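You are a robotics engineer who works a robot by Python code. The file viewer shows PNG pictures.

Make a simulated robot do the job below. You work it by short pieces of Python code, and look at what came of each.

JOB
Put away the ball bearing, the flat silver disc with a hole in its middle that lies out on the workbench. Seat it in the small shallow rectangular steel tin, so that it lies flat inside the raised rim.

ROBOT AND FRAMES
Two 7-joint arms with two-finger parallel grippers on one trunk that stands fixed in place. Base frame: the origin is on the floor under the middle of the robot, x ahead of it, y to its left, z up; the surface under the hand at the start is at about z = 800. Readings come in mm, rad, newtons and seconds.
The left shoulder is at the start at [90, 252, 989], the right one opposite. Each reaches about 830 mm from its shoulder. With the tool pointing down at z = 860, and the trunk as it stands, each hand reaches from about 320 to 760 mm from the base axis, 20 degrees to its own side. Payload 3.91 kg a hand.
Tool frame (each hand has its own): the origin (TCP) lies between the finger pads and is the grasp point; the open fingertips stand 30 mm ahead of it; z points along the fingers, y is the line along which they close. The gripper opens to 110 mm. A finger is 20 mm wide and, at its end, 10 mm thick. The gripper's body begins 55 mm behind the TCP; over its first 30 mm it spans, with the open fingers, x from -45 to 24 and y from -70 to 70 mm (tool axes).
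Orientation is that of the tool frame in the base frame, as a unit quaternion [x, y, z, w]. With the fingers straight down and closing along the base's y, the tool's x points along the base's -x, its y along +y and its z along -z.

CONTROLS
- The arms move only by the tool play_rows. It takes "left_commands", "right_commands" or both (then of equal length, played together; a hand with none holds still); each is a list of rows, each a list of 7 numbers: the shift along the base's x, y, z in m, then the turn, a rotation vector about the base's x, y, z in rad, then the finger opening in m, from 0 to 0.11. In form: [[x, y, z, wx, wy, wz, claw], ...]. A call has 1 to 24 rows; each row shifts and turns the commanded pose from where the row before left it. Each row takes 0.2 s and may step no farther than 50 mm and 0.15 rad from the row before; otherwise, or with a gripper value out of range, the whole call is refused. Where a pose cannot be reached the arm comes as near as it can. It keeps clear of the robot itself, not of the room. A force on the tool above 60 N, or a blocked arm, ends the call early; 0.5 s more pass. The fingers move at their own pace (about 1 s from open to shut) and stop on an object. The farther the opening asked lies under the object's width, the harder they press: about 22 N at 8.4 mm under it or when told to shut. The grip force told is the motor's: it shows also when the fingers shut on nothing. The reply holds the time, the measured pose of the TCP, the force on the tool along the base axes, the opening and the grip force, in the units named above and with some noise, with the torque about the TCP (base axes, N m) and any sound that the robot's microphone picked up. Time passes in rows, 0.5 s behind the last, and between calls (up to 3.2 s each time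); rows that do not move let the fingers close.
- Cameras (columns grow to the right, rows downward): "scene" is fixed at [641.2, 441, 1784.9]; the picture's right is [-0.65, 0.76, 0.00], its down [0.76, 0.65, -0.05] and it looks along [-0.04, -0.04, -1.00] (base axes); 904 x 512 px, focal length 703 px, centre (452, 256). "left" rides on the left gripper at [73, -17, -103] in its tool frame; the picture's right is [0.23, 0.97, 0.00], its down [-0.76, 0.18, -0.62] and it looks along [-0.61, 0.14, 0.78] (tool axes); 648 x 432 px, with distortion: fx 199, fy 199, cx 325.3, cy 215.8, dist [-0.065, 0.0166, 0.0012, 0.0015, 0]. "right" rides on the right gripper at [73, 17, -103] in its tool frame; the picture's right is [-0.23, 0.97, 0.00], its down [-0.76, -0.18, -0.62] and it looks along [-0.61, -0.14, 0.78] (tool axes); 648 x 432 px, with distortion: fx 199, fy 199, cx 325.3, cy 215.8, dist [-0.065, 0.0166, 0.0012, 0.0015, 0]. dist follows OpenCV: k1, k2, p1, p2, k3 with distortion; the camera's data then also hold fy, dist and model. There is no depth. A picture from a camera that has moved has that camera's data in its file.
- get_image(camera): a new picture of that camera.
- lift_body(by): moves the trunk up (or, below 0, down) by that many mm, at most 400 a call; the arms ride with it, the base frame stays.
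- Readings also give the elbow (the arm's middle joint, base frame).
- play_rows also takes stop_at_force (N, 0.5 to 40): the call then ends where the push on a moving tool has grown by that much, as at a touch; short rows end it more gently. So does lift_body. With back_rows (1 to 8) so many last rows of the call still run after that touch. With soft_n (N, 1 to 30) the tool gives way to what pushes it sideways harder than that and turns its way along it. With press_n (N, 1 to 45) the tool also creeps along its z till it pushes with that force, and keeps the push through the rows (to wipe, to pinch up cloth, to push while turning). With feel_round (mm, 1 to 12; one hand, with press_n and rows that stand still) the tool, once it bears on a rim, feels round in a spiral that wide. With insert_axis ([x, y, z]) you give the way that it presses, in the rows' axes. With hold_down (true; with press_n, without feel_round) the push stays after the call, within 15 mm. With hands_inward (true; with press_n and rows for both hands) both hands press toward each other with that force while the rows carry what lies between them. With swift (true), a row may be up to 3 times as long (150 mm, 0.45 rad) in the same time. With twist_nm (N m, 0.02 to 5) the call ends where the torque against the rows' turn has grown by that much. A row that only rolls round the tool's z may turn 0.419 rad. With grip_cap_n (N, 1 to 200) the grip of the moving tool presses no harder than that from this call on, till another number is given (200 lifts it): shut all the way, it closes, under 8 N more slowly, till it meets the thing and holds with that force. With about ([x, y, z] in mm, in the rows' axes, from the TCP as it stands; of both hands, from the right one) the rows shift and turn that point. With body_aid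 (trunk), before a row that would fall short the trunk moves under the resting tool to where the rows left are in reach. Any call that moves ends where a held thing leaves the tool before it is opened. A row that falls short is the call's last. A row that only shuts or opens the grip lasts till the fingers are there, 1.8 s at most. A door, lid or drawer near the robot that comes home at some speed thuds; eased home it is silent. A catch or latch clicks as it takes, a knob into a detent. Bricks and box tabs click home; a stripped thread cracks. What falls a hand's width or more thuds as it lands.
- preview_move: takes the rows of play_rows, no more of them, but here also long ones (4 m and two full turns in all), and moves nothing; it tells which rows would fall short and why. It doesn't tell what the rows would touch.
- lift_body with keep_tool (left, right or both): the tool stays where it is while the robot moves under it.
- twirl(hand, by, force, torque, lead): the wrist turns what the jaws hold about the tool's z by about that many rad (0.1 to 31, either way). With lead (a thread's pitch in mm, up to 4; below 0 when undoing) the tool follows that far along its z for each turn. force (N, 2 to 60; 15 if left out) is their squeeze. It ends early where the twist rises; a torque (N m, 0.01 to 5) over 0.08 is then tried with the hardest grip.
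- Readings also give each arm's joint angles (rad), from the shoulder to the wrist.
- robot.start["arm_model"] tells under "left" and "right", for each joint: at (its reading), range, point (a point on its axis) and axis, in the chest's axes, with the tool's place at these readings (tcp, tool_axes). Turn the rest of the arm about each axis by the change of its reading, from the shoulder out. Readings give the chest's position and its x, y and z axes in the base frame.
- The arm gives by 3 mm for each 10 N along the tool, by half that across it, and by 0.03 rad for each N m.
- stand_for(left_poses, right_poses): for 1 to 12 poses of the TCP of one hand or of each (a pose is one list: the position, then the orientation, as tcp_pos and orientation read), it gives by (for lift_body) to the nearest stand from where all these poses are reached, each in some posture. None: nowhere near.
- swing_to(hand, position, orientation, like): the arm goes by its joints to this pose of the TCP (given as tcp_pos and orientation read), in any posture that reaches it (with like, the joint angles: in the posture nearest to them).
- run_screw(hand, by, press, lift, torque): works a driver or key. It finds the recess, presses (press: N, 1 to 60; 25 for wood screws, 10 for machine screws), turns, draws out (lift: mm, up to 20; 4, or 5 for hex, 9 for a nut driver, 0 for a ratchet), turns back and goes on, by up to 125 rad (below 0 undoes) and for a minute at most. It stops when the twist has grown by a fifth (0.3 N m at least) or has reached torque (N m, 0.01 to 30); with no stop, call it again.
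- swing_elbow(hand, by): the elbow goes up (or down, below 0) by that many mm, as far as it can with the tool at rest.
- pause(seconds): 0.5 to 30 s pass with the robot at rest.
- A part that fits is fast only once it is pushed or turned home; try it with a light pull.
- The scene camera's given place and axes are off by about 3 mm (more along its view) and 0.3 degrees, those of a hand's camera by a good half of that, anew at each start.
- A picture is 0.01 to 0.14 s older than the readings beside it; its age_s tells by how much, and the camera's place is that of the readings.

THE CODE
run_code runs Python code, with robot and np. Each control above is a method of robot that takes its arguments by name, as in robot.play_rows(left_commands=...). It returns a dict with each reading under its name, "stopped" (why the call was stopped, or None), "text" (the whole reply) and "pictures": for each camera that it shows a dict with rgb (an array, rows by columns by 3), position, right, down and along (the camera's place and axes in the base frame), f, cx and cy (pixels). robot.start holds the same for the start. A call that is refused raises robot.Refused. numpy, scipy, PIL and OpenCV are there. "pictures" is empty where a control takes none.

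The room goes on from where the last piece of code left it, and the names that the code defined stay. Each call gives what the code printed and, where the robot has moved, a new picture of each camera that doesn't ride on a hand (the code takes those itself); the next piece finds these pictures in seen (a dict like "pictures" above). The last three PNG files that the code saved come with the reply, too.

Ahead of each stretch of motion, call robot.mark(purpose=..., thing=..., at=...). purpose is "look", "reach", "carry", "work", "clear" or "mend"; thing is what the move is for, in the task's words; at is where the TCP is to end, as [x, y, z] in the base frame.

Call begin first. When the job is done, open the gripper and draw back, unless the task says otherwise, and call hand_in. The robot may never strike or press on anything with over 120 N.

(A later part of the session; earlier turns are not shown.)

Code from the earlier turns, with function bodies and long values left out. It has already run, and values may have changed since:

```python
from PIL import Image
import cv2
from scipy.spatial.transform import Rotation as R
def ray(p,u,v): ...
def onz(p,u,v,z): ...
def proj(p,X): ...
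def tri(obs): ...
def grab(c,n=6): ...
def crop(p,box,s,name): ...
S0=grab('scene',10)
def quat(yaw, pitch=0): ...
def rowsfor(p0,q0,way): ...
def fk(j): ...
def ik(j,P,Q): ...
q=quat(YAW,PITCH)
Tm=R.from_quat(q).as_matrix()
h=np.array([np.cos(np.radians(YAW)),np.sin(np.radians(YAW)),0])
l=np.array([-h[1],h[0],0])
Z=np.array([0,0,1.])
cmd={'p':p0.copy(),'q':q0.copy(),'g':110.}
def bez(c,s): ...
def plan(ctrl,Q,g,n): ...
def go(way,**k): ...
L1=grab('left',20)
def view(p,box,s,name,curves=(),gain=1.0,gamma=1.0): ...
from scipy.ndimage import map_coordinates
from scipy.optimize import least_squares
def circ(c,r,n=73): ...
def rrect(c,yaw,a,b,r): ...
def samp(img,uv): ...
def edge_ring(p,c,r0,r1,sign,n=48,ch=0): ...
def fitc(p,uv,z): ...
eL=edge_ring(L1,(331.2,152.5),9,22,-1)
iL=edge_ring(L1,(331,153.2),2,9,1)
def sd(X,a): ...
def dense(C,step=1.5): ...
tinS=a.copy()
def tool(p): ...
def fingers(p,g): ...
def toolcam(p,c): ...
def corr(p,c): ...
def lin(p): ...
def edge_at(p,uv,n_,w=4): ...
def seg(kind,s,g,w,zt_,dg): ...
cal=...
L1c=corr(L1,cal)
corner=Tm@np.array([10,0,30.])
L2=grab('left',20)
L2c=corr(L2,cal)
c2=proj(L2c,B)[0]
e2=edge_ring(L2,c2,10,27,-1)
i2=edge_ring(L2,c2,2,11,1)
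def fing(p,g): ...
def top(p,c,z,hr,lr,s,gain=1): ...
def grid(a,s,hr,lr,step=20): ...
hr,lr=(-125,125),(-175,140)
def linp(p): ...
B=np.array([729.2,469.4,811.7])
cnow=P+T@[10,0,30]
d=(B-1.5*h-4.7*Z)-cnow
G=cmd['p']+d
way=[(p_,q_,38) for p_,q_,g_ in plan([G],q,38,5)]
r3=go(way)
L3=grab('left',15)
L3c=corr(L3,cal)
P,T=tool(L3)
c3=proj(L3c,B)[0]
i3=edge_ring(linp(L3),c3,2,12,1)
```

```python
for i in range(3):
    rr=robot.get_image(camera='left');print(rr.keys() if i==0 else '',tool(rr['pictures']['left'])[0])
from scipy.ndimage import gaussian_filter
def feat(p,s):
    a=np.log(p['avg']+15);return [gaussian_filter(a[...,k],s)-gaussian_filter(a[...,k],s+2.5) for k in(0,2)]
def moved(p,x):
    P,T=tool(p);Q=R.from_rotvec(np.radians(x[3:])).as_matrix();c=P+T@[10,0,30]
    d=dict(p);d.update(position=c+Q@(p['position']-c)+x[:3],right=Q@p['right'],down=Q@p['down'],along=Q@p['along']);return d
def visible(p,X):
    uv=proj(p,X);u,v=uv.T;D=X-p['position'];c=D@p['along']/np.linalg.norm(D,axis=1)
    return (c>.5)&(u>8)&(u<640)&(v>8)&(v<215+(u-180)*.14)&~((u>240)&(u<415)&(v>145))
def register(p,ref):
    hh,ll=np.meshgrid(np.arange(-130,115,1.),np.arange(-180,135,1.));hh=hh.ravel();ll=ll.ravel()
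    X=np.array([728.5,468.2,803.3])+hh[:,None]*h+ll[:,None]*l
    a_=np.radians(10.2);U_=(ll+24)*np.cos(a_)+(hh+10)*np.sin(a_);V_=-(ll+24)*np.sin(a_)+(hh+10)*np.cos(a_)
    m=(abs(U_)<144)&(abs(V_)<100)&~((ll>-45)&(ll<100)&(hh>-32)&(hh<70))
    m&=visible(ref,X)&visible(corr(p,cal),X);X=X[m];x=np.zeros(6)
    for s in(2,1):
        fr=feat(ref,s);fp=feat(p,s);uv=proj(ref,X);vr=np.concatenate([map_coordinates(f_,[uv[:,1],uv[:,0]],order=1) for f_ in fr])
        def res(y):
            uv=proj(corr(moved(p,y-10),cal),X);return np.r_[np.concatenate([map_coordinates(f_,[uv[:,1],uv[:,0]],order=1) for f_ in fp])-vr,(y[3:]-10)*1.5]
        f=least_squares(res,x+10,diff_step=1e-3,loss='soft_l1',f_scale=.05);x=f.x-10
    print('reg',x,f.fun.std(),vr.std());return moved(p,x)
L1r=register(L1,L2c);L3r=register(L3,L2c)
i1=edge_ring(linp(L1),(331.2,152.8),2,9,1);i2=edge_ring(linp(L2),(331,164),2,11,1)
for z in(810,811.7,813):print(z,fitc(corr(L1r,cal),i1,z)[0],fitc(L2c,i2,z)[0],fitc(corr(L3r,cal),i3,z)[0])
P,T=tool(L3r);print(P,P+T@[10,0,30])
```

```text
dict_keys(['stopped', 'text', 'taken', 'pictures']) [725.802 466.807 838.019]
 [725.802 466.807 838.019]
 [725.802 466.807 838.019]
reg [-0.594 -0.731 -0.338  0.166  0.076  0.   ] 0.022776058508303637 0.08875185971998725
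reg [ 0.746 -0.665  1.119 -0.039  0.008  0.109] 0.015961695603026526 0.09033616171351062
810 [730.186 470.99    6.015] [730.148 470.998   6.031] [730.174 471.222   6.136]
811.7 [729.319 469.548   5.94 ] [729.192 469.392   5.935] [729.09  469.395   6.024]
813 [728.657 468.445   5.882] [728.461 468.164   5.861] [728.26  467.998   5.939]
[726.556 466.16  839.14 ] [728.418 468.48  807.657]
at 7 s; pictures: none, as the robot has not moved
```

```python
G=cmd['p']-0.4*Z
robot.mark(purpose='reach',thing='ball bearing',at=list(G))
r4=go([(G,q,0)]*5,grip_cap_n=12)
L4=grab('left',15);L4r=register(L4,L2c);L4c=corr(L4r,cal)
P,T=tool(L4r);print(P,P+T@[10,0,30])
c4=proj(L4c,B)[0];i4=edge_ring(linp(L4),c4,2,12,1);print(i4.mean(0),fitc(L4c,i4,811.7))
view(L4c,(270,135,430,235),9,'a.png',[(circ(B,16),(255,0,0)),(circ(B-10*Z,16),(255,0,255))]+fingers(L4r,r4['left_finger_gap']),gain=1.9)
```

```text
t: 8.3
left_tcp_pos: [726.1, 467.5, 839.3]
left_orientation: [-0.407, 0.889, 0.089, 0.188]
left_ft_force: [-0.4, 0.1, 0.3]
left_mean force: [0.05, -0.02, 0.06]
left_torque: [-0.01, -0.02, -0.01]
left_finger_gap: 30.9
left_grip_force: 11.1
left_joint angles: [-0.644, 2.546, 0.911, 0.848, 1.707, -1.173, 1.093]
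left_elbow: [371.8, 420.7, 1057.5]
right_tcp_pos: [423.3, 84.6, 1134.0]
right_orientation: [-0.001, 1.0, 0.0, 0.0]
right_ft_force: [-1.6, -0.3, -0.6]
right_mean force: [-0.38, 0.35, -0.01]
right_torque: [0.0, 0.01, 0.01]
right_finger_gap: 110.2
right_grip_force: 0.1
right_joint angles: [2.805, -0.133, -1.258, 1.079, -1.107, 2.011, -1.731]
right_elbow: [353.6, -177.7, 1180.6]
left joints allow a turn about the tool's z of: [4.014, -1.92]
trunk travel left (down, up): [-248.0, 266.0]
chest position: [73.4, 0.0, 1001.5]
chest axes: [[0.8058, 0.0, -0.5922], [0.0, 1.0, 0.0], [0.5922, 0.0, 0.8058]]
cmd [725.748 466.368 838.699] err [0.352 1.132 0.601] [0.209 0.214 0.262]
reg [ 0.702 -0.642  0.822 -0.025  0.025  0.113] 0.01618973625796183 0.09029105244856504
[726.423 466.262 838.756] [728.278 468.588 807.274]
[328.189 178.116] (array([729.229, 469.239,   6.064]), np.float64(0.22109316290273703))
at 8 s; pictures: scene, a.png
```

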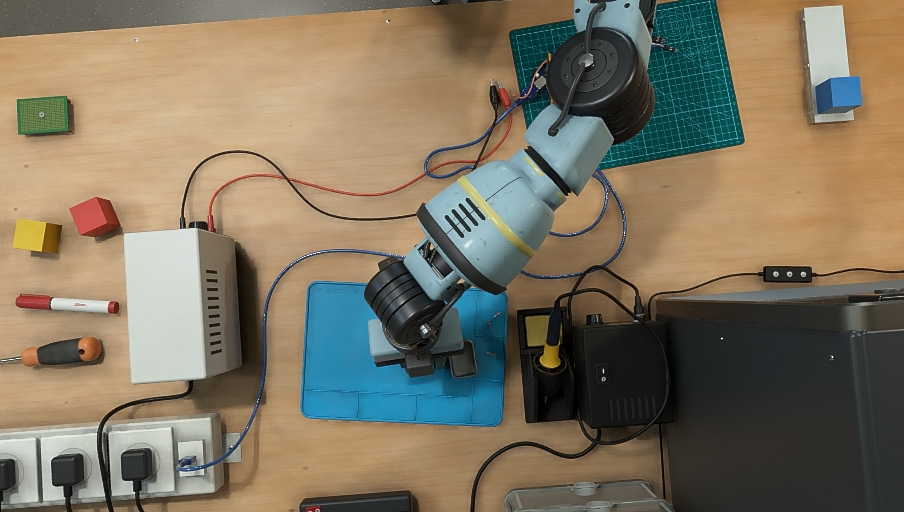

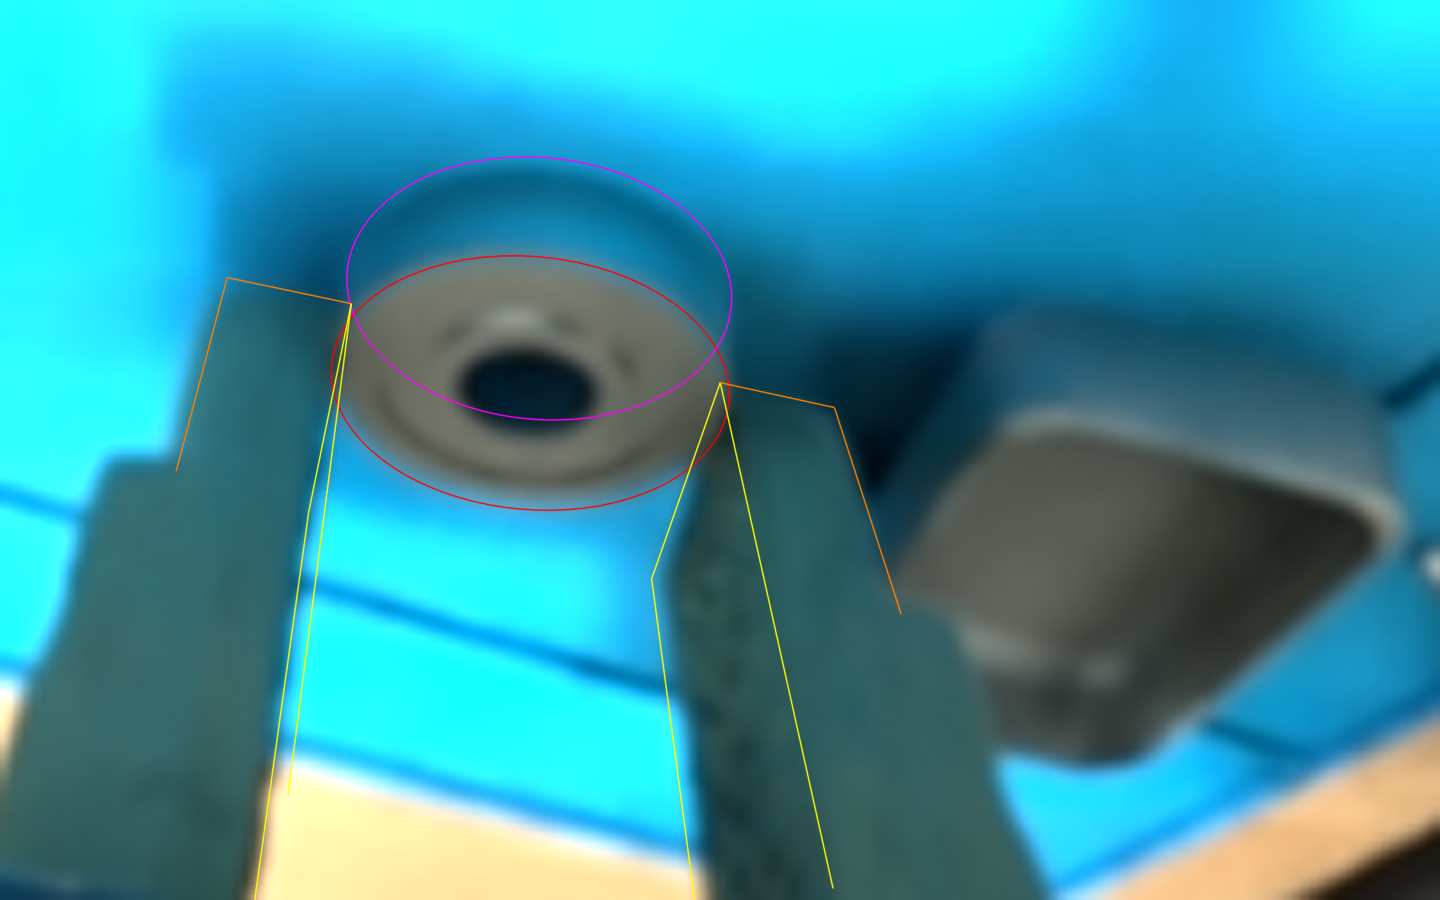

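```python
P4,T4=tool(L4r);Bt=T4.T@(np.array([729.23,469.25,811.7])-P4);print('bearing top in tool',Bt)
TIN=np.array([695.1,509.0,815.3])
G=cmd['p'].copy();Gpick=G.copy()
E=G+np.r_[(TIN-[729.23,469.25,0])[:2],19.5]
way=plan([G+42*Z,E+14*Z,E],q,0,11)
pv=robot.preview_move(left_commands=rowsfor(cmd['p'],cmd['q'],way));print(pv['text'])
if 'every row' in pv['text']:
    robot.mark(purpose='carry',thing='ball bearing',at=list(E-11*Z))
    r5=go(way)
    L5=grab('left',20);L5r=register(L5,L2c);L5c=corr(L5r,cal)
    P,T=tool(L5r);Bn=P+T@Bt;print(P,'bearing',Bn,(Bn-TIN)@h,(Bn-TIN)@l)
    i5=edge_ring(linp(L5),c4,2,12,1);print(i5.mean(0),fitc(L5c,i5,Bn[2]))
    view(L5c,(280,125,390,215),12,'a.png',[(circ(Bn,16),(255,0,0)),(circ(Bn-10*Z,16),(255,0,255)),(rrect(TIN,*tinS[2:]),(255,255,0))],gain=1.9)
    view(L5c,(280,125,390,215),12,'b.png',gain=1.9)
```

```text
bearing top in tool [ 7.187 -0.273 26.402]
every row is in reach
t: 10.8
left_tcp_pos: [692.7, 505.7, 858.7]
left_orientation: [-0.407, 0.889, 0.089, 0.188]
left_ft_force: [0.6, -0.3, -1.1]
left_torque: [-0.02, 0.04, -0.02]
left_finger_gap: 30.9
left_grip_force: 10.7
left_joint angles: [-0.538, 2.4, 0.876, 1.018, 1.665, -1.182, 1.096]
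left_elbow: [338.1, 457.9, 1071.7]
right_tcp_pos: [423.3, 84.6, 1134.0]
right_orientation: [-0.001, 1.0, 0.0, 0.0]
right_ft_force: [0.6, 0.3, -0.5]
right_torque: [-0.03, -0.01, 0.02]
right_finger_gap: 110.2
right_grip_force: 0.0
right_joint angles: [2.805, -0.133, -1.258, 1.079, -1.107, 2.011, -1.731]
right_elbow: [353.6, -177.7, 1180.6]
left joints allow a turn about the tool's z of: [4.014, -1.92]
trunk travel left (down, up): [-248.0, 266.0]
chest position: [73.4, 0.0, 1001.5]
chest axes: [[0.8058, 0.0, -0.5922], [0.0, 1.0, 0.0], [0.5922, 0.0, 0.8058]]
cmd [691.618 506.118 858.199] err [ 1.082 -0.418  0.501] [0.209 0.214 0.262]
reg [-0.813 -0.549  0.866 -0.071  0.055 -0.084] 0.028569666147318103 0.08759549601064805
[691.966 505.398 858.829] bearing [694.695 508.35  831.764] -0.7565451057523085 -0.12107687871795642
[328.187 178.08 ] (array([694.675, 508.298,   6.018]), np.float64(0.2567454464290817))
at 11 s; pictures: scene, a.png, b.png
```

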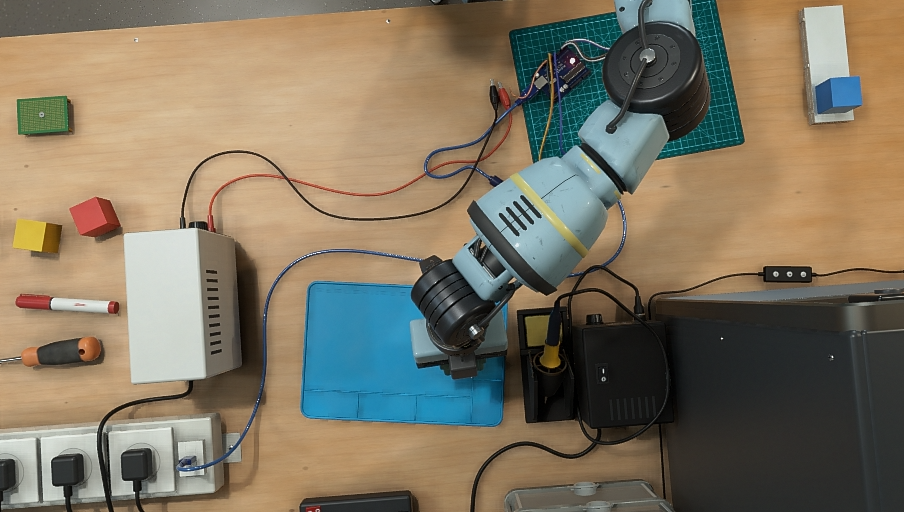

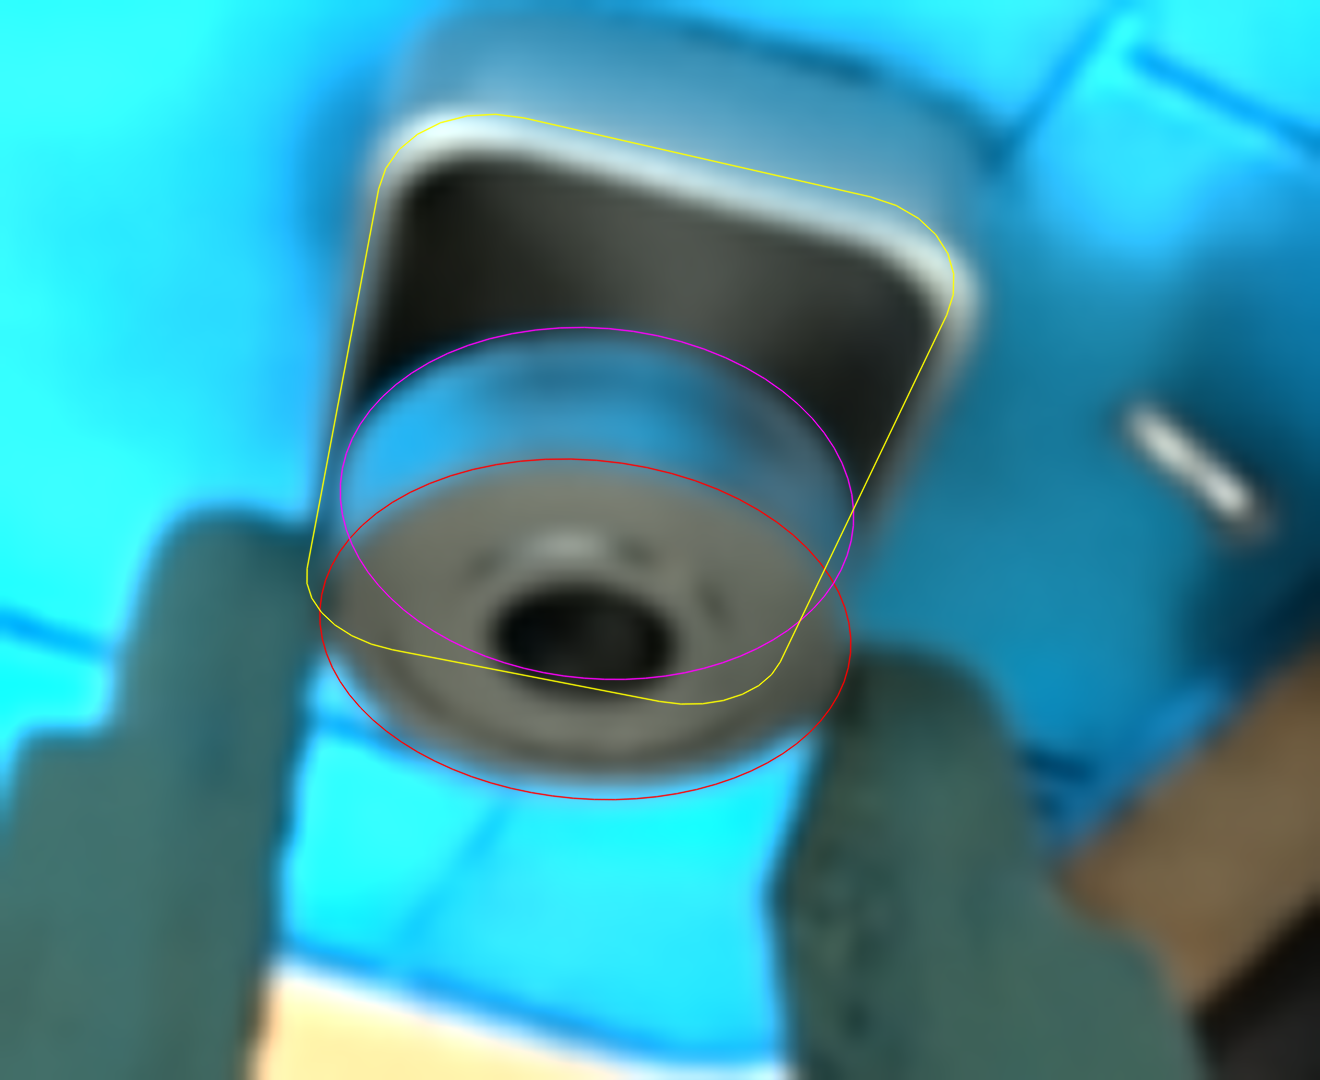

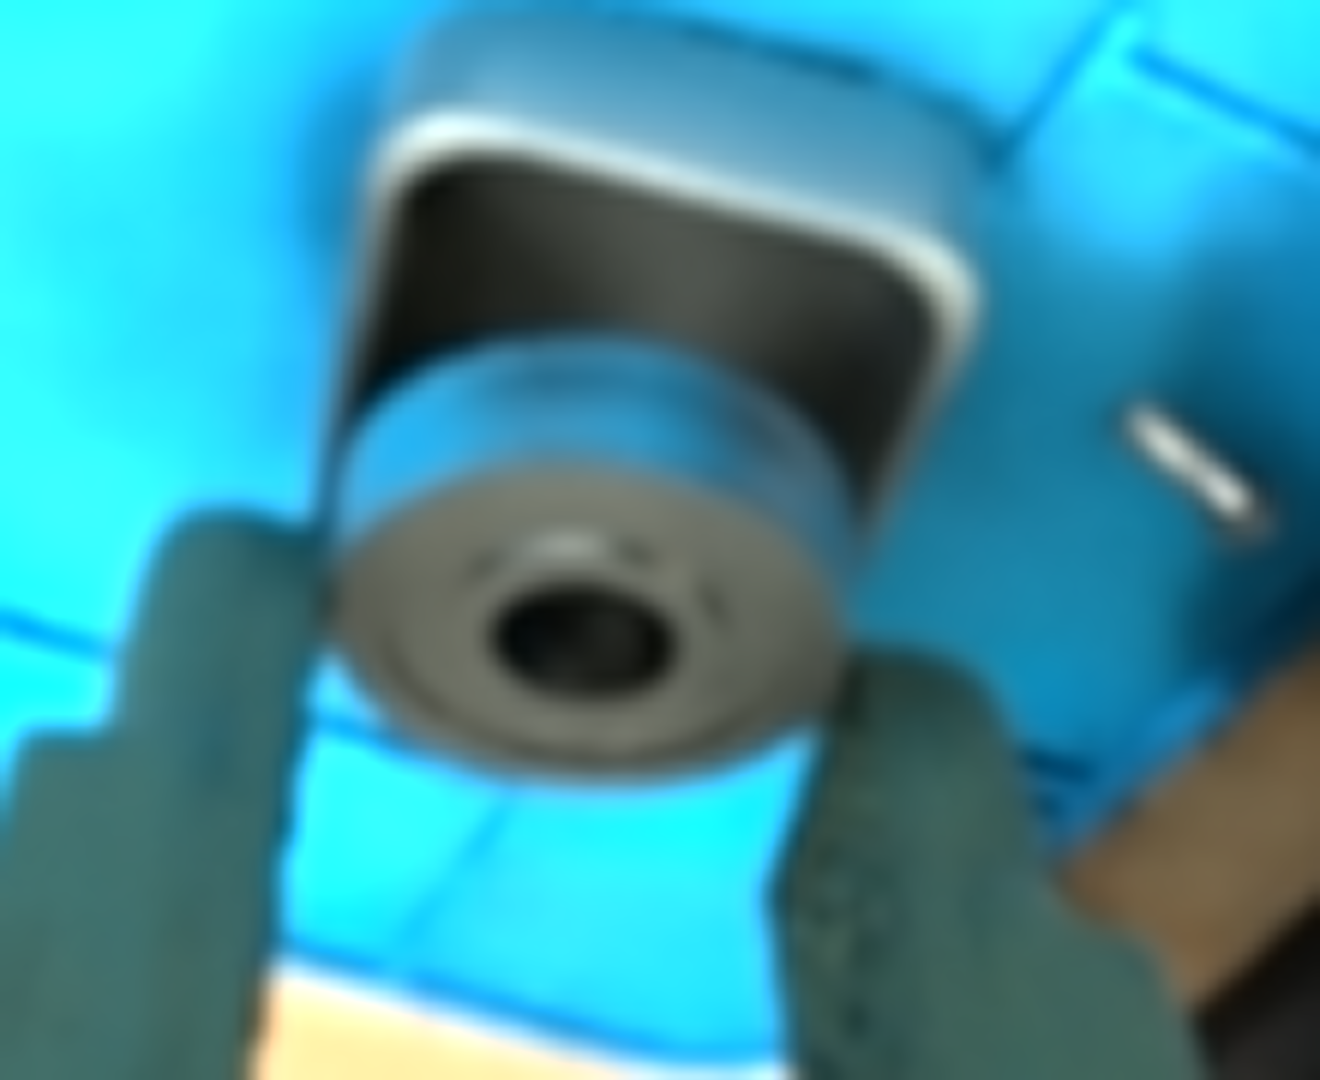

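```python
lp=linp(L5)['avg']
for z in(815.3,816.3):
  for hh in(-15,-12,-9,-6):
    out=[]
    for s in(-1,1):
        tt=np.arange(13,21,.05);X=np.array([Bn[0],Bn[1],z])+hh*h+s*tt[:,None]*l
        v=samp(lp[...,0],proj(L5c,X));g=np.gradient(v);out+= [s*tt[g.argmax()],s*tt[v.argmax()],s*tt[g.argmin()]]
    print(z,hh,np.array(out))
  tt=np.arange(-28,-18,.05);v=samp(lp[...,0],proj(L5c,np.array([Bn[0],Bn[1],z])+tt[:,None]*h));print('near ridge',tt[v.argmax()])
Image.fromarray(grid(top(L5c,Bn,816.2,(-40,40),(-30,30),12,1.9),12,(-40,40),(-30,30),4)).save('a.png')
```

```text
815.3 -15 [-16.1  -16.95 -17.65  17.1   17.95  18.85]
815.3 -12 [-16.05 -16.9  -17.8   17.65  18.35  19.15]
815.3 -9 [-16.05 -16.9  -17.9   17.5   18.4   19.3 ]
815.3 -6 [-15.9  -16.95 -18.05  17.7   18.5   19.45]
near ridge -21.59999999999991
816.3 -15 [-16.15 -16.95 -17.75  16.9   17.8   18.6 ]
816.3 -12 [-16.   -16.9  -17.8   17.2   18.05  18.85]
816.3 -9 [-16.1  -16.95 -17.95  17.3   18.1   18.95]
816.3 -6 [-15.95 -17.1  -18.2   17.35  18.2   19.05]
near ridge -22.44999999999992
at 11 s; pictures: a.png
```

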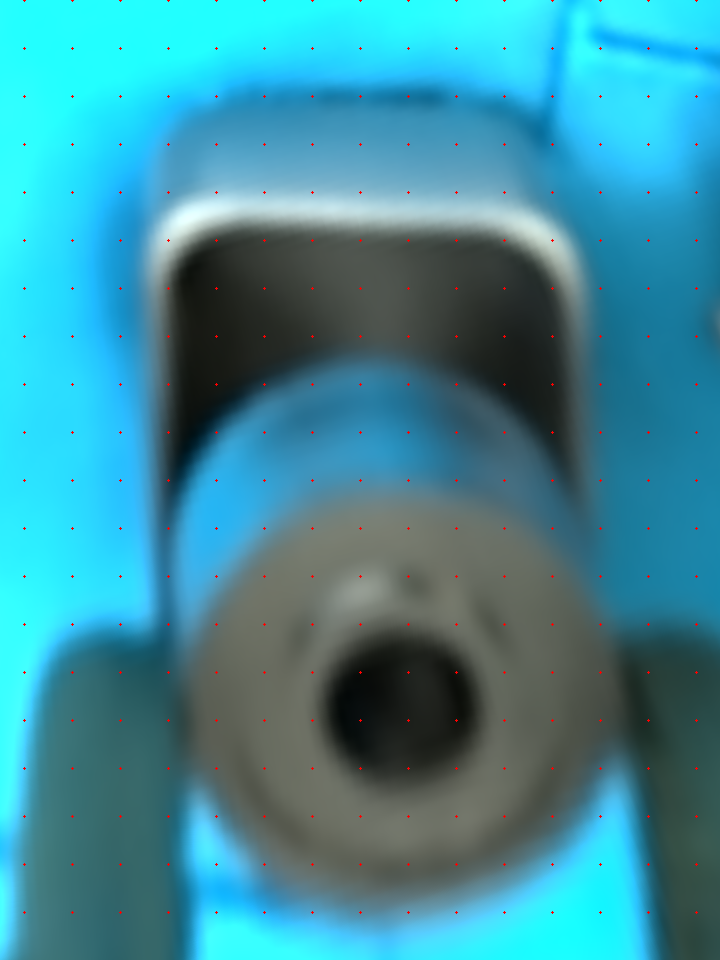

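```python
def check(z=817.2):
    p=grab('left',20);pr=register(p,L5c);pc=corr(pr,cal)
    P,T=tool(pr);Bn=P+T@Bt;print('bearing top',Bn,'h,l',(Bn-TIN)@h,(Bn-TIN)@l,'corner z',(P+T@[10,0,30])[2])
    ii=edge_ring(linp(p),c4,2,12,1);print('hole px',ii.mean(0))
    lp=linp(p)['avg']
    for hh in(-15,-13,-11):
        out=[]
        for s in(-1,1):
            tt=np.arange(14,21,.05);X=np.array([Bn[0],Bn[1],z])+hh*h+s*tt[:,None]*l
            v=samp(lp[...,0],proj(pc,X));g=np.gradient(v);out+= [s*tt[g.argmax()],s*tt[v.argmax()]]
        print(hh,np.array(out))
    view(pc,(280,125,390,215),10,'b.png',gain=1.9)
    return p,pr,pc
E=cmd['p']+0.45*l-3.5*Z
robot.mark(purpose='carry',thing='ball bearing',at=list(E-6.5*Z))
r6=go(plan([E],q,0,3))
L6,L6r,L6c=check()
```

```text
t: 11.7
left_tcp_pos: [691.1, 506.1, 854.5]
left_orientation: [-0.407, 0.889, 0.089, 0.188]
left_ft_force: [-0.9, -0.5, 0.9]
left_torque: [-0.02, 0.02, -0.01]
left_finger_gap: 30.9
left_grip_force: 10.6
left_joint angles: [-0.538, 2.395, 0.873, 1.028, 1.662, -1.176, 1.103]
left_elbow: [337.7, 462.2, 1072.9]
right_tcp_pos: [423.1, 84.5, 1134.1]
right_orientation: [-0.001, 1.0, 0.0, 0.0]
right_ft_force: [0.5, -0.7, 0.2]
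right_torque: [0.01, 0.02, 0.03]
right_finger_gap: 110.2
right_grip_force: 0.0
right_joint angles: [2.805, -0.133, -1.258, 1.079, -1.107, 2.011, -1.731]
right_elbow: [353.6, -177.7, 1180.6]
left joints allow a turn about the tool's z of: [4.014, -1.92]
trunk travel left (down, up): [-248.0, 266.0]
chest position: [73.2, -0.1, 1001.5]
chest axes: [[0.8059, 0.0, -0.5921], [0.0, 1.0, 0.0001], [0.5921, -0.0001, 0.8059]]
cmd [691.278 506.413 854.699] err [-0.178 -0.313 -0.199] [0.209 0.214 0.262]
reg [-0.223 -1.494  0.141 -0.136  0.095 -0.111] 0.012392875706893585 0.08884609411422892
bearing top [693.375 508.641 828.865] h,l -1.402493738458248 1.0668399503194554 corner z 824.4415751735249
hole px [328.157 178.082]
-15 [-17.4  -18.1   15.75  16.45]
-13 [-17.2  -18.1   15.85  16.6 ]
-11 [-17.15 -18.15  15.9   16.7 ]
at 12 s; pictures: scene, b.png
```

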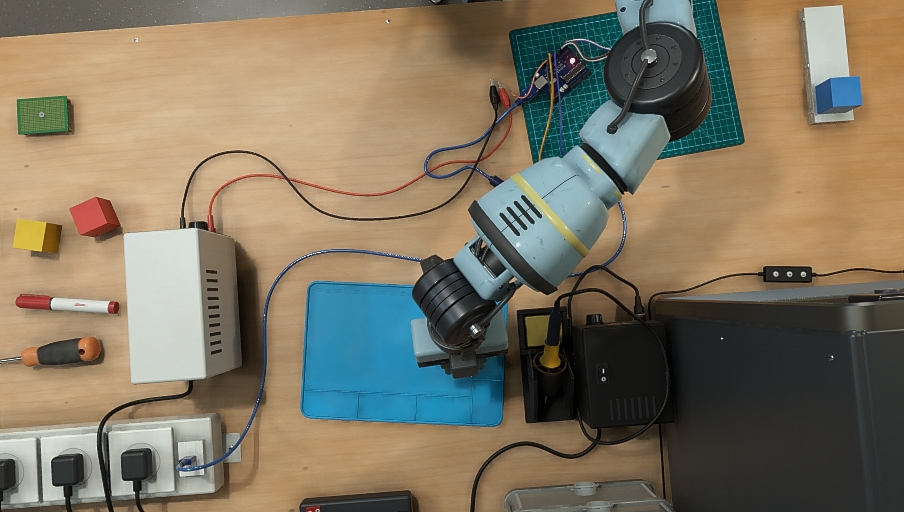

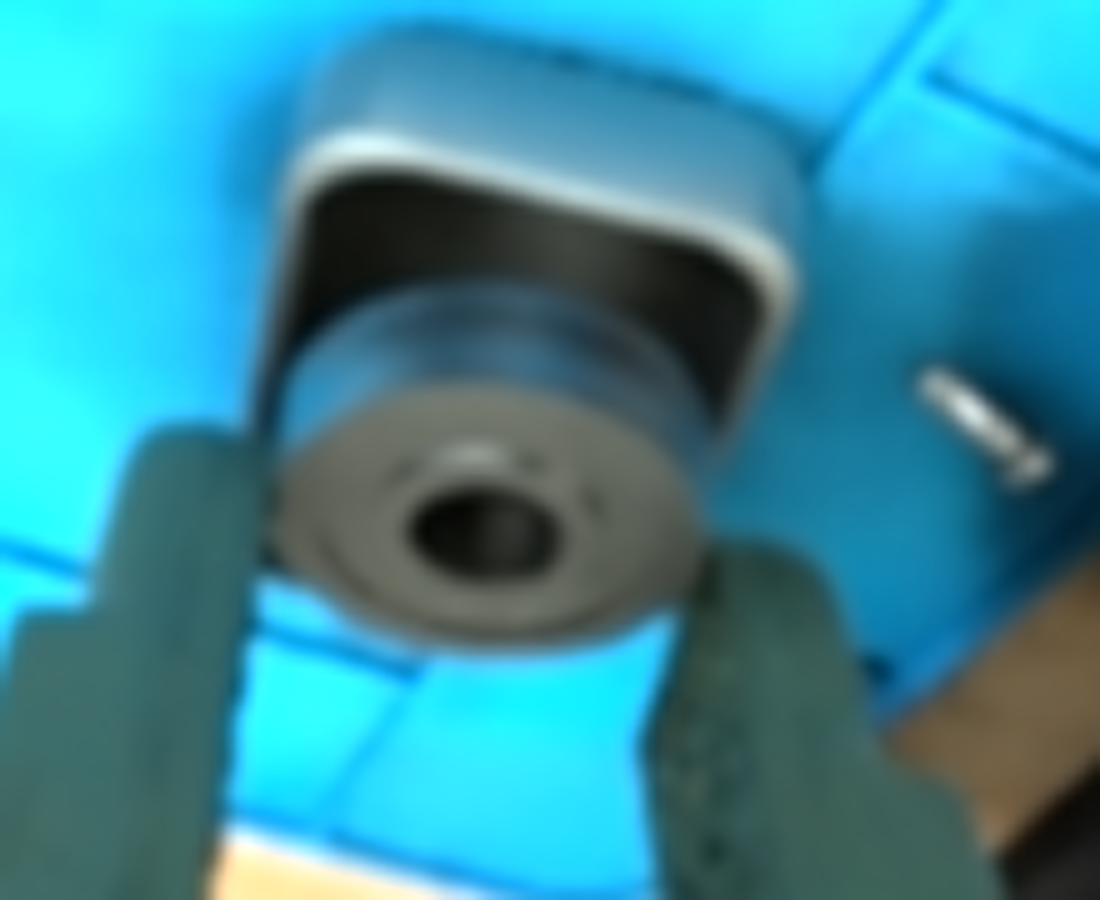

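```python
A=cmd['p']-0.6*l
way=[(A-d*Z,q,0) for d in np.arange(0.5,8.3,0.7)]
robot.mark(purpose='carry',thing='ball bearing',at=list(way[-1][0]))
r7=go(way,stop_at_force=2)
print(r7['stopped'])
L7,L7r,L7c=check()
```

```text
t: 13.5
left_tcp_pos: [693.0, 504.5, 853.1]
left_orientation: [-0.407, 0.889, 0.09, 0.186]
left_ft_force: [-0.5, 0.3, 0.6]
left_torque: [0.02, -0.02, 0.02]
left_finger_gap: 30.9
left_grip_force: 10.6
left_joint angles: [-0.543, 2.398, 0.873, 1.023, 1.663, -1.175, 1.101]
left_elbow: [336.5, 461.2, 1070.3]
right_tcp_pos: [423.2, 84.5, 1134.1]
right_orientation: [-0.001, 1.0, 0.0, 0.0]
right_ft_force: [-0.2, 0.7, 0.7]
right_torque: [-0.01, 0.0, -0.01]
right_finger_gap: 110.2
right_grip_force: 0.0
right_joint angles: [2.805, -0.133, -1.258, 1.077, -1.107, 2.011, -1.731]
right_elbow: [353.6, -177.7, 1180.6]
left joints allow a turn about the tool's z of: [4.014, -1.92]
trunk travel left (down, up): [-248.0, 266.0]
chest position: [73.3, -0.1, 1001.5]
chest axes: [[0.8058, 0.0, -0.5922], [0.0, 1.0, 0.0001], [0.5922, 0.0, 0.8058]]
stopped in row 6 (left hand): the force on the tool changed by as much as was asked; the commanded pose now lies on the row's line, as far along as the tool got
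cmd [691.731 506.02  846.499] err [ 1.269 -1.52   6.601] [0.218 0.465 0.303]
stopped in row 6 (left hand): the force on the tool changed by as much as was asked; the commanded pose now lies on the row's line, as far along as the tool got
reg [-0.94  -1.33   1.678 -0.073  0.13  -0.031] 0.01060752428883482 0.0887351601762081
bearing top [694.174 508.059 826.921] h,l -1.3176691741476958 0.08148725559265287 corner z 822.4980417493239
hole px [328.048 179.026]
-15 [-16.5  -17.25  16.5   17.3 ]
-13 [-16.35 -17.2   16.6   17.45]
-11 [-16.4  -17.2   16.7   17.55]
at 13 s; pictures: scene, b.png
```

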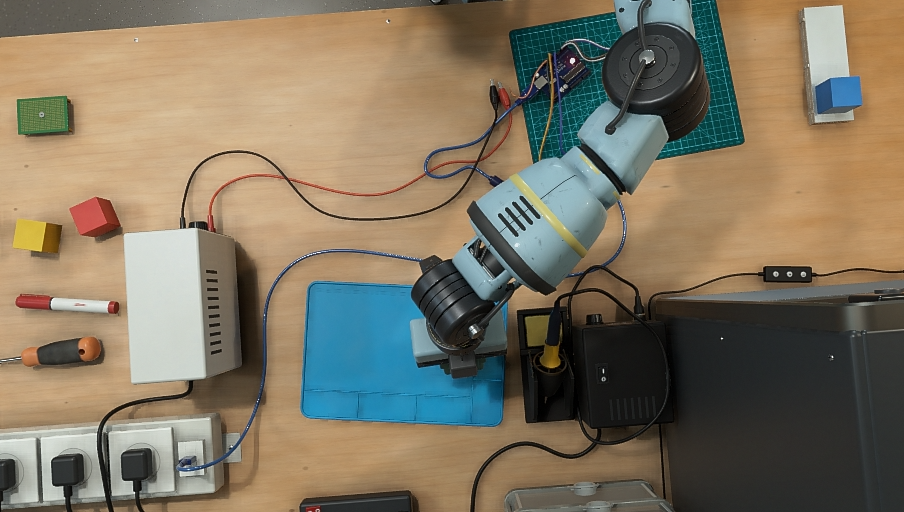

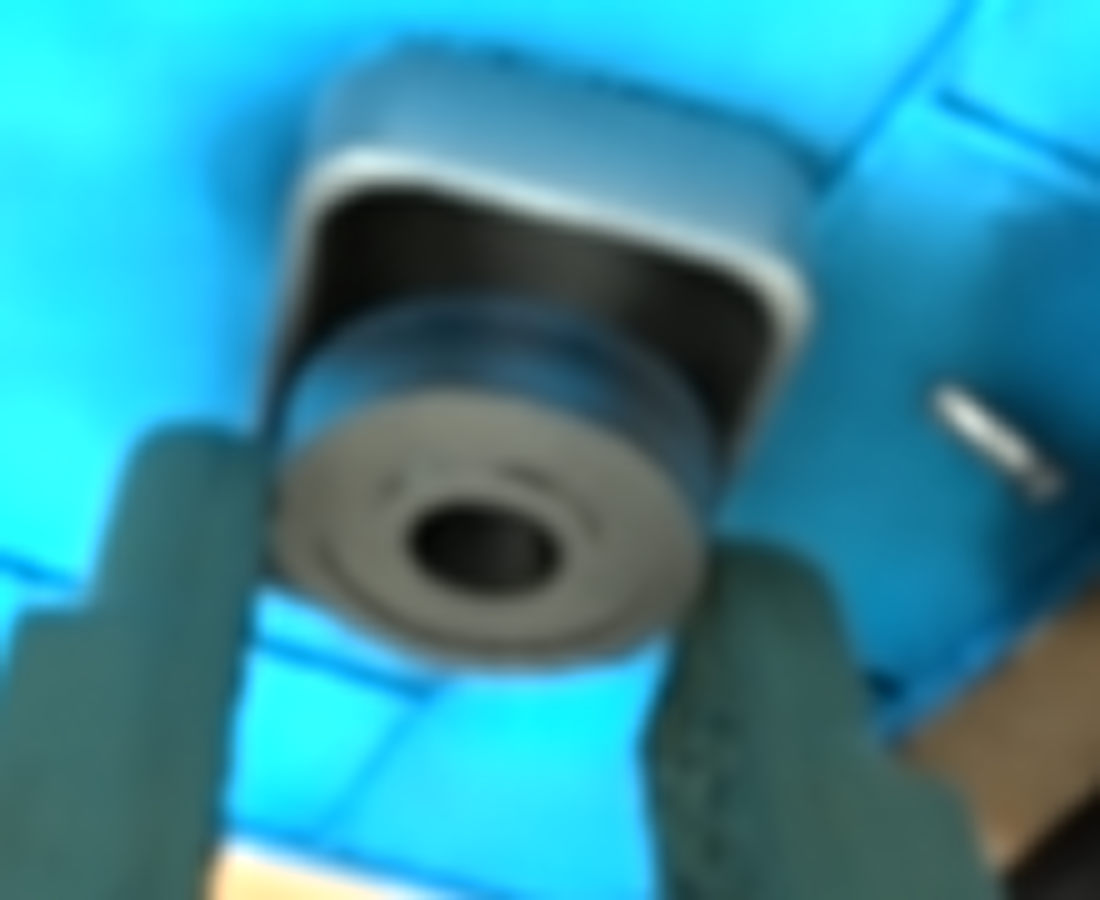

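```python
box=(295,135,365,200)
def up(p,s=10,g=2.0):
    a=cv2.resize(p['avg'][box[1]:box[3],box[0]:box[2]].astype(np.float32),None,fx=s,fy=s,interpolation=cv2.INTER_CUBIC);return np.clip(a*g,0,255).astype(np.uint8)
def deconv(p,sig=1.0,n=25):
    a=(p['avg']/255)**2.2;u=a.copy()
    for i in range(n):u*=gaussian_filter(a/(gaussian_filter(u,(sig,sig,0))+1e-6),(sig,sig,0))
    d=dict(p);d['avg']=255*u**(1/2.2);return d
Image.fromarray(np.hstack([up(deconv(L6)),up(deconv(L7))])).save('a.png')
def pose_fit(pc,c0):
    # outer and inner edge of the top face
    p=linp(pc);img=p['avg'];x=np.r_[c0,0,0,15.6,5.9]
    def ring(x,r,t):
        Q=R.from_rotvec(np.radians(x[3])*h+np.radians(x[4])*l).as_matrix()
        return x[:3]+(r*np.cos(t))[:,None]*(Q@h)+(r*np.sin(t))[:,None]*(Q@l)
    for it in range(2):
        E=[]
        for t in np.radians(np.arange(0,360,7.5)):
            for k in(5,6):
                if k==5 and abs(np.sin(t))>.85:continue
                rr=x[k]+np.arange(-2,2,.05);uv=proj(pc,ring(x,rr,t+0*rr))
                v=samp(img[...,2],uv)-samp(img[...,0],uv) if k==5 else samp(img[...,0],uv)
                g=np.gradient(v);E.append((k,ray(pc,*uv[g.argmax()])))
        def res(x):
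            n=R.from_rotvec(np.radians(x[3])*h+np.radians(x[4])*l).apply(Z)
            return np.r_[[np.linalg.norm(pc['position']+d*((x[:3]-pc['position'])@n)/(d@n)-x[:3])-x[k] for k,d in E],(x[:3]-c0)@h*2]
        f=least_squares(res,x,loss='soft_l1',f_scale=.15);x=f.x
    print('dh,dl,dz',np.array([(x[:3]-c0)@h,(x[:3]-c0)@l,x[2]-c0[2]]),'roll,pitch',x[3:5],'radii',x[5:],f.fun.std().round(2));return x
for pr in(L3r,L4r,L5r,L6r,L7r):
    P,T=tool(pr);pose_fit(corr(pr,cal),P+T@Bt)
Image.fromarray(np.hstack([grid(top(deconv(pc),TIN,817.2,(-32,32),(-24,24),12,2),12,(-32,32),(-24,24),4) for pc in(L5c,L6c,L7c)])).save('b.png')
```

```text
dh,dl,dz [-0.001  0.34  -0.384] roll,pitch [ 0.229 -1.345] radii [15.378  5.921] 0.08
dh,dl,dz [-0.001 -0.01   0.003] roll,pitch [ 0.146 -1.112] radii [15.442  5.974] 0.1
dh,dl,dz [-0.005 -0.033 -0.04 ] roll,pitch [ 0.291 -1.171] radii [15.626  5.944] 0.45
dh,dl,dz [-0.004 -0.08   0.023] roll,pitch [0.828 0.315] radii [15.778  5.974] 0.38
dh,dl,dz [-0.004 -0.116  1.382] roll,pitch [3.801 1.117] radii [15.86   5.948] 0.36
at 13 s; pictures: a.png, b.png
```

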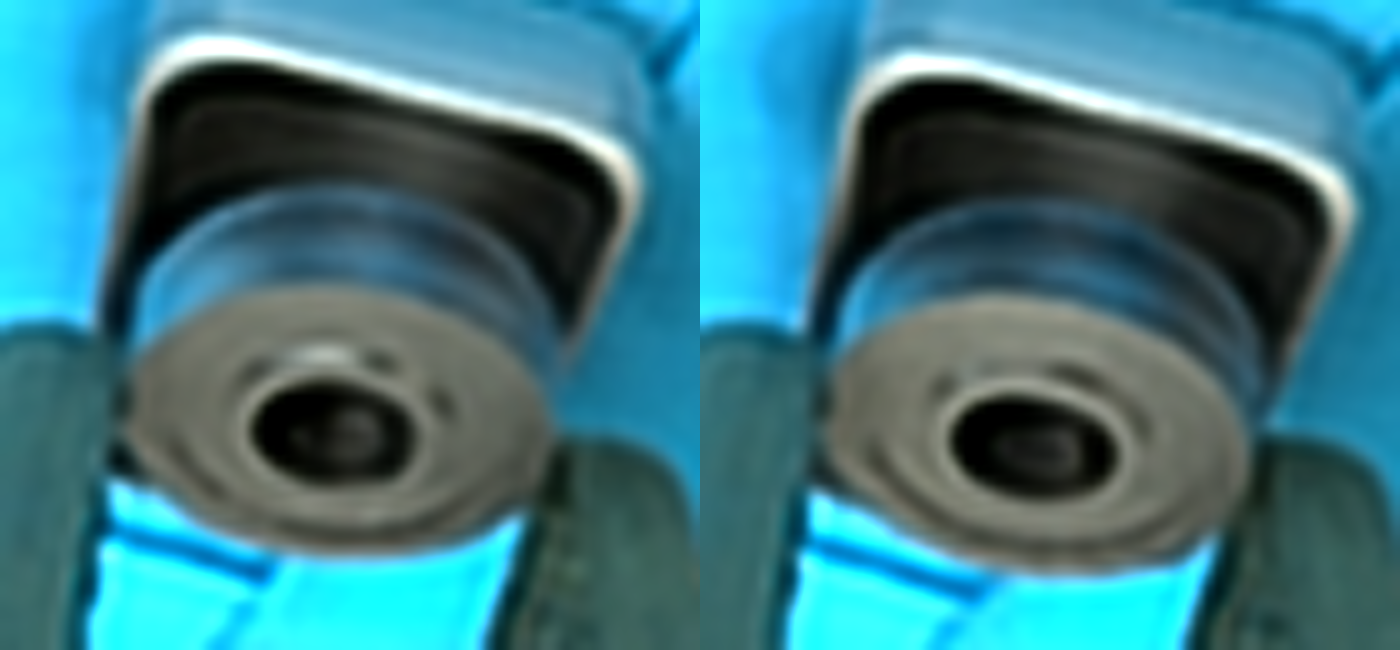

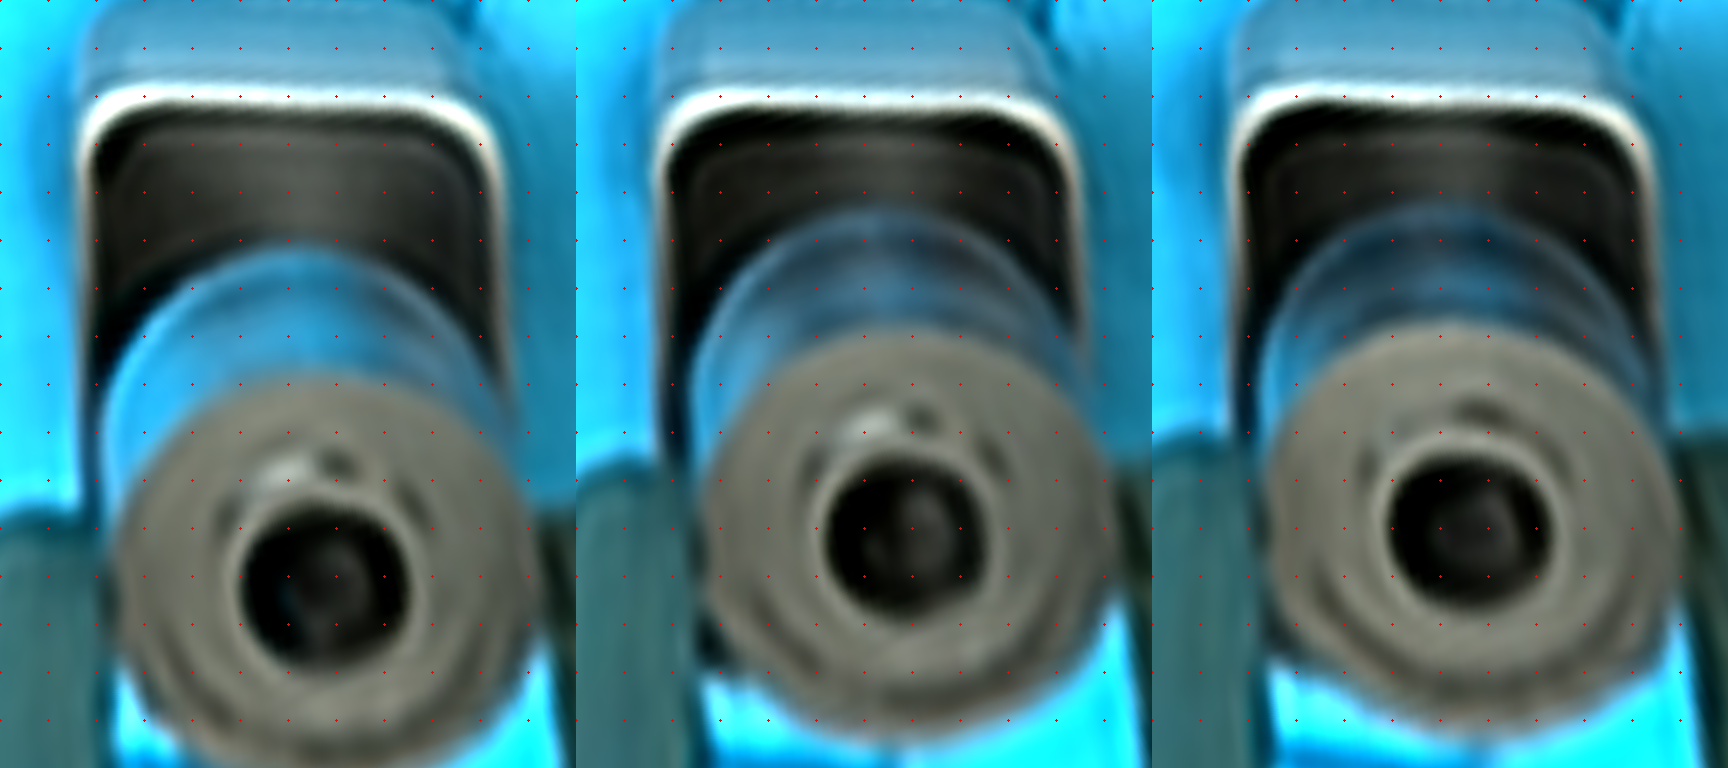

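```python
cmd['p']=np.r_[A[:2],852.8]
A=cmd['p']-0.8*l
way=[(A-d*Z,q,0) for d in (0.3,0.9,1.5)]
robot.mark(purpose='carry',thing='ball bearing',at=list(A-5*Z))
r8=go(way,stop_at_force=2)
L8,L8r,L8c=check()
P,T=tool(L8r);pose_fit(L8c,P+T@Bt)
Image.fromarray(np.hstack([grid(top(deconv(pc),TIN,817.2,(-32,32),(-24,24),12,2),12,(-32,32),(-24,24),4) for pc in(L7c,L8c)])).save('a.png')
```

```text
t: 14.8
left_tcp_pos: [693.4, 505.6, 853.2]
left_orientation: [-0.406, 0.89, 0.089, 0.188]
left_ft_force: [-0.8, 0.2, 0.2]
left_torque: [-0.01, -0.01, -0.03]
left_finger_gap: 30.9
left_grip_force: 10.8
left_joint angles: [-0.543, 2.402, 0.873, 1.021, 1.663, -1.173, 1.101]
left_elbow: [336.5, 461.2, 1070.3]
right_tcp_pos: [423.2, 84.6, 1134.0]
right_orientation: [-0.001, 1.0, 0.0, 0.0]
right_ft_force: [0.7, -0.8, 0.1]
right_torque: [0.02, -0.02, 0.0]
right_finger_gap: 110.2
right_grip_force: 0.0
right_joint angles: [2.805, -0.133, -1.258, 1.079, -1.107, 2.011, -1.731]
right_elbow: [353.6, -177.7, 1180.6]
left joints allow a turn about the tool's z of: [4.014, -1.92]
trunk travel left (down, up): [-248.0, 266.0]
chest position: [73.3, 0.0, 1001.5]
chest axes: [[0.8058, 0.0, -0.5922], [0.0, 1.0, 0.0], [0.5922, 0.0, 0.8058]]
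stopped in row 3 (left hand): the force on the tool changed by as much as was asked; the commanded pose now lies on the row's line, as far along as the tool got
cmd [692.335 505.495 851.3  ] err [1.065 0.105 1.9  ] [0.221 0.245 0.113]
reg [-1.275 -0.013  0.749 -0.061  0.163 -0.044] 0.011296262884795575 0.08858457100641068
bearing top [695.125 507.251 826.823] h,l -1.303767329586623 -1.1660831781484788 corner z 822.3993420763783
hole px [328.032 179.066]
-15 [-15.2  -16.05  17.7   18.6 ]
-13 [-15.1  -15.95  17.85  18.7 ]
-11 [-15.  -15.9  18.   18.8]
dh,dl,dz [-0.004 -0.159  1.462] roll,pitch [4.499 0.331] radii [15.818  5.938] 0.3
at 15 s; pictures: scene, b.png, a.png
```

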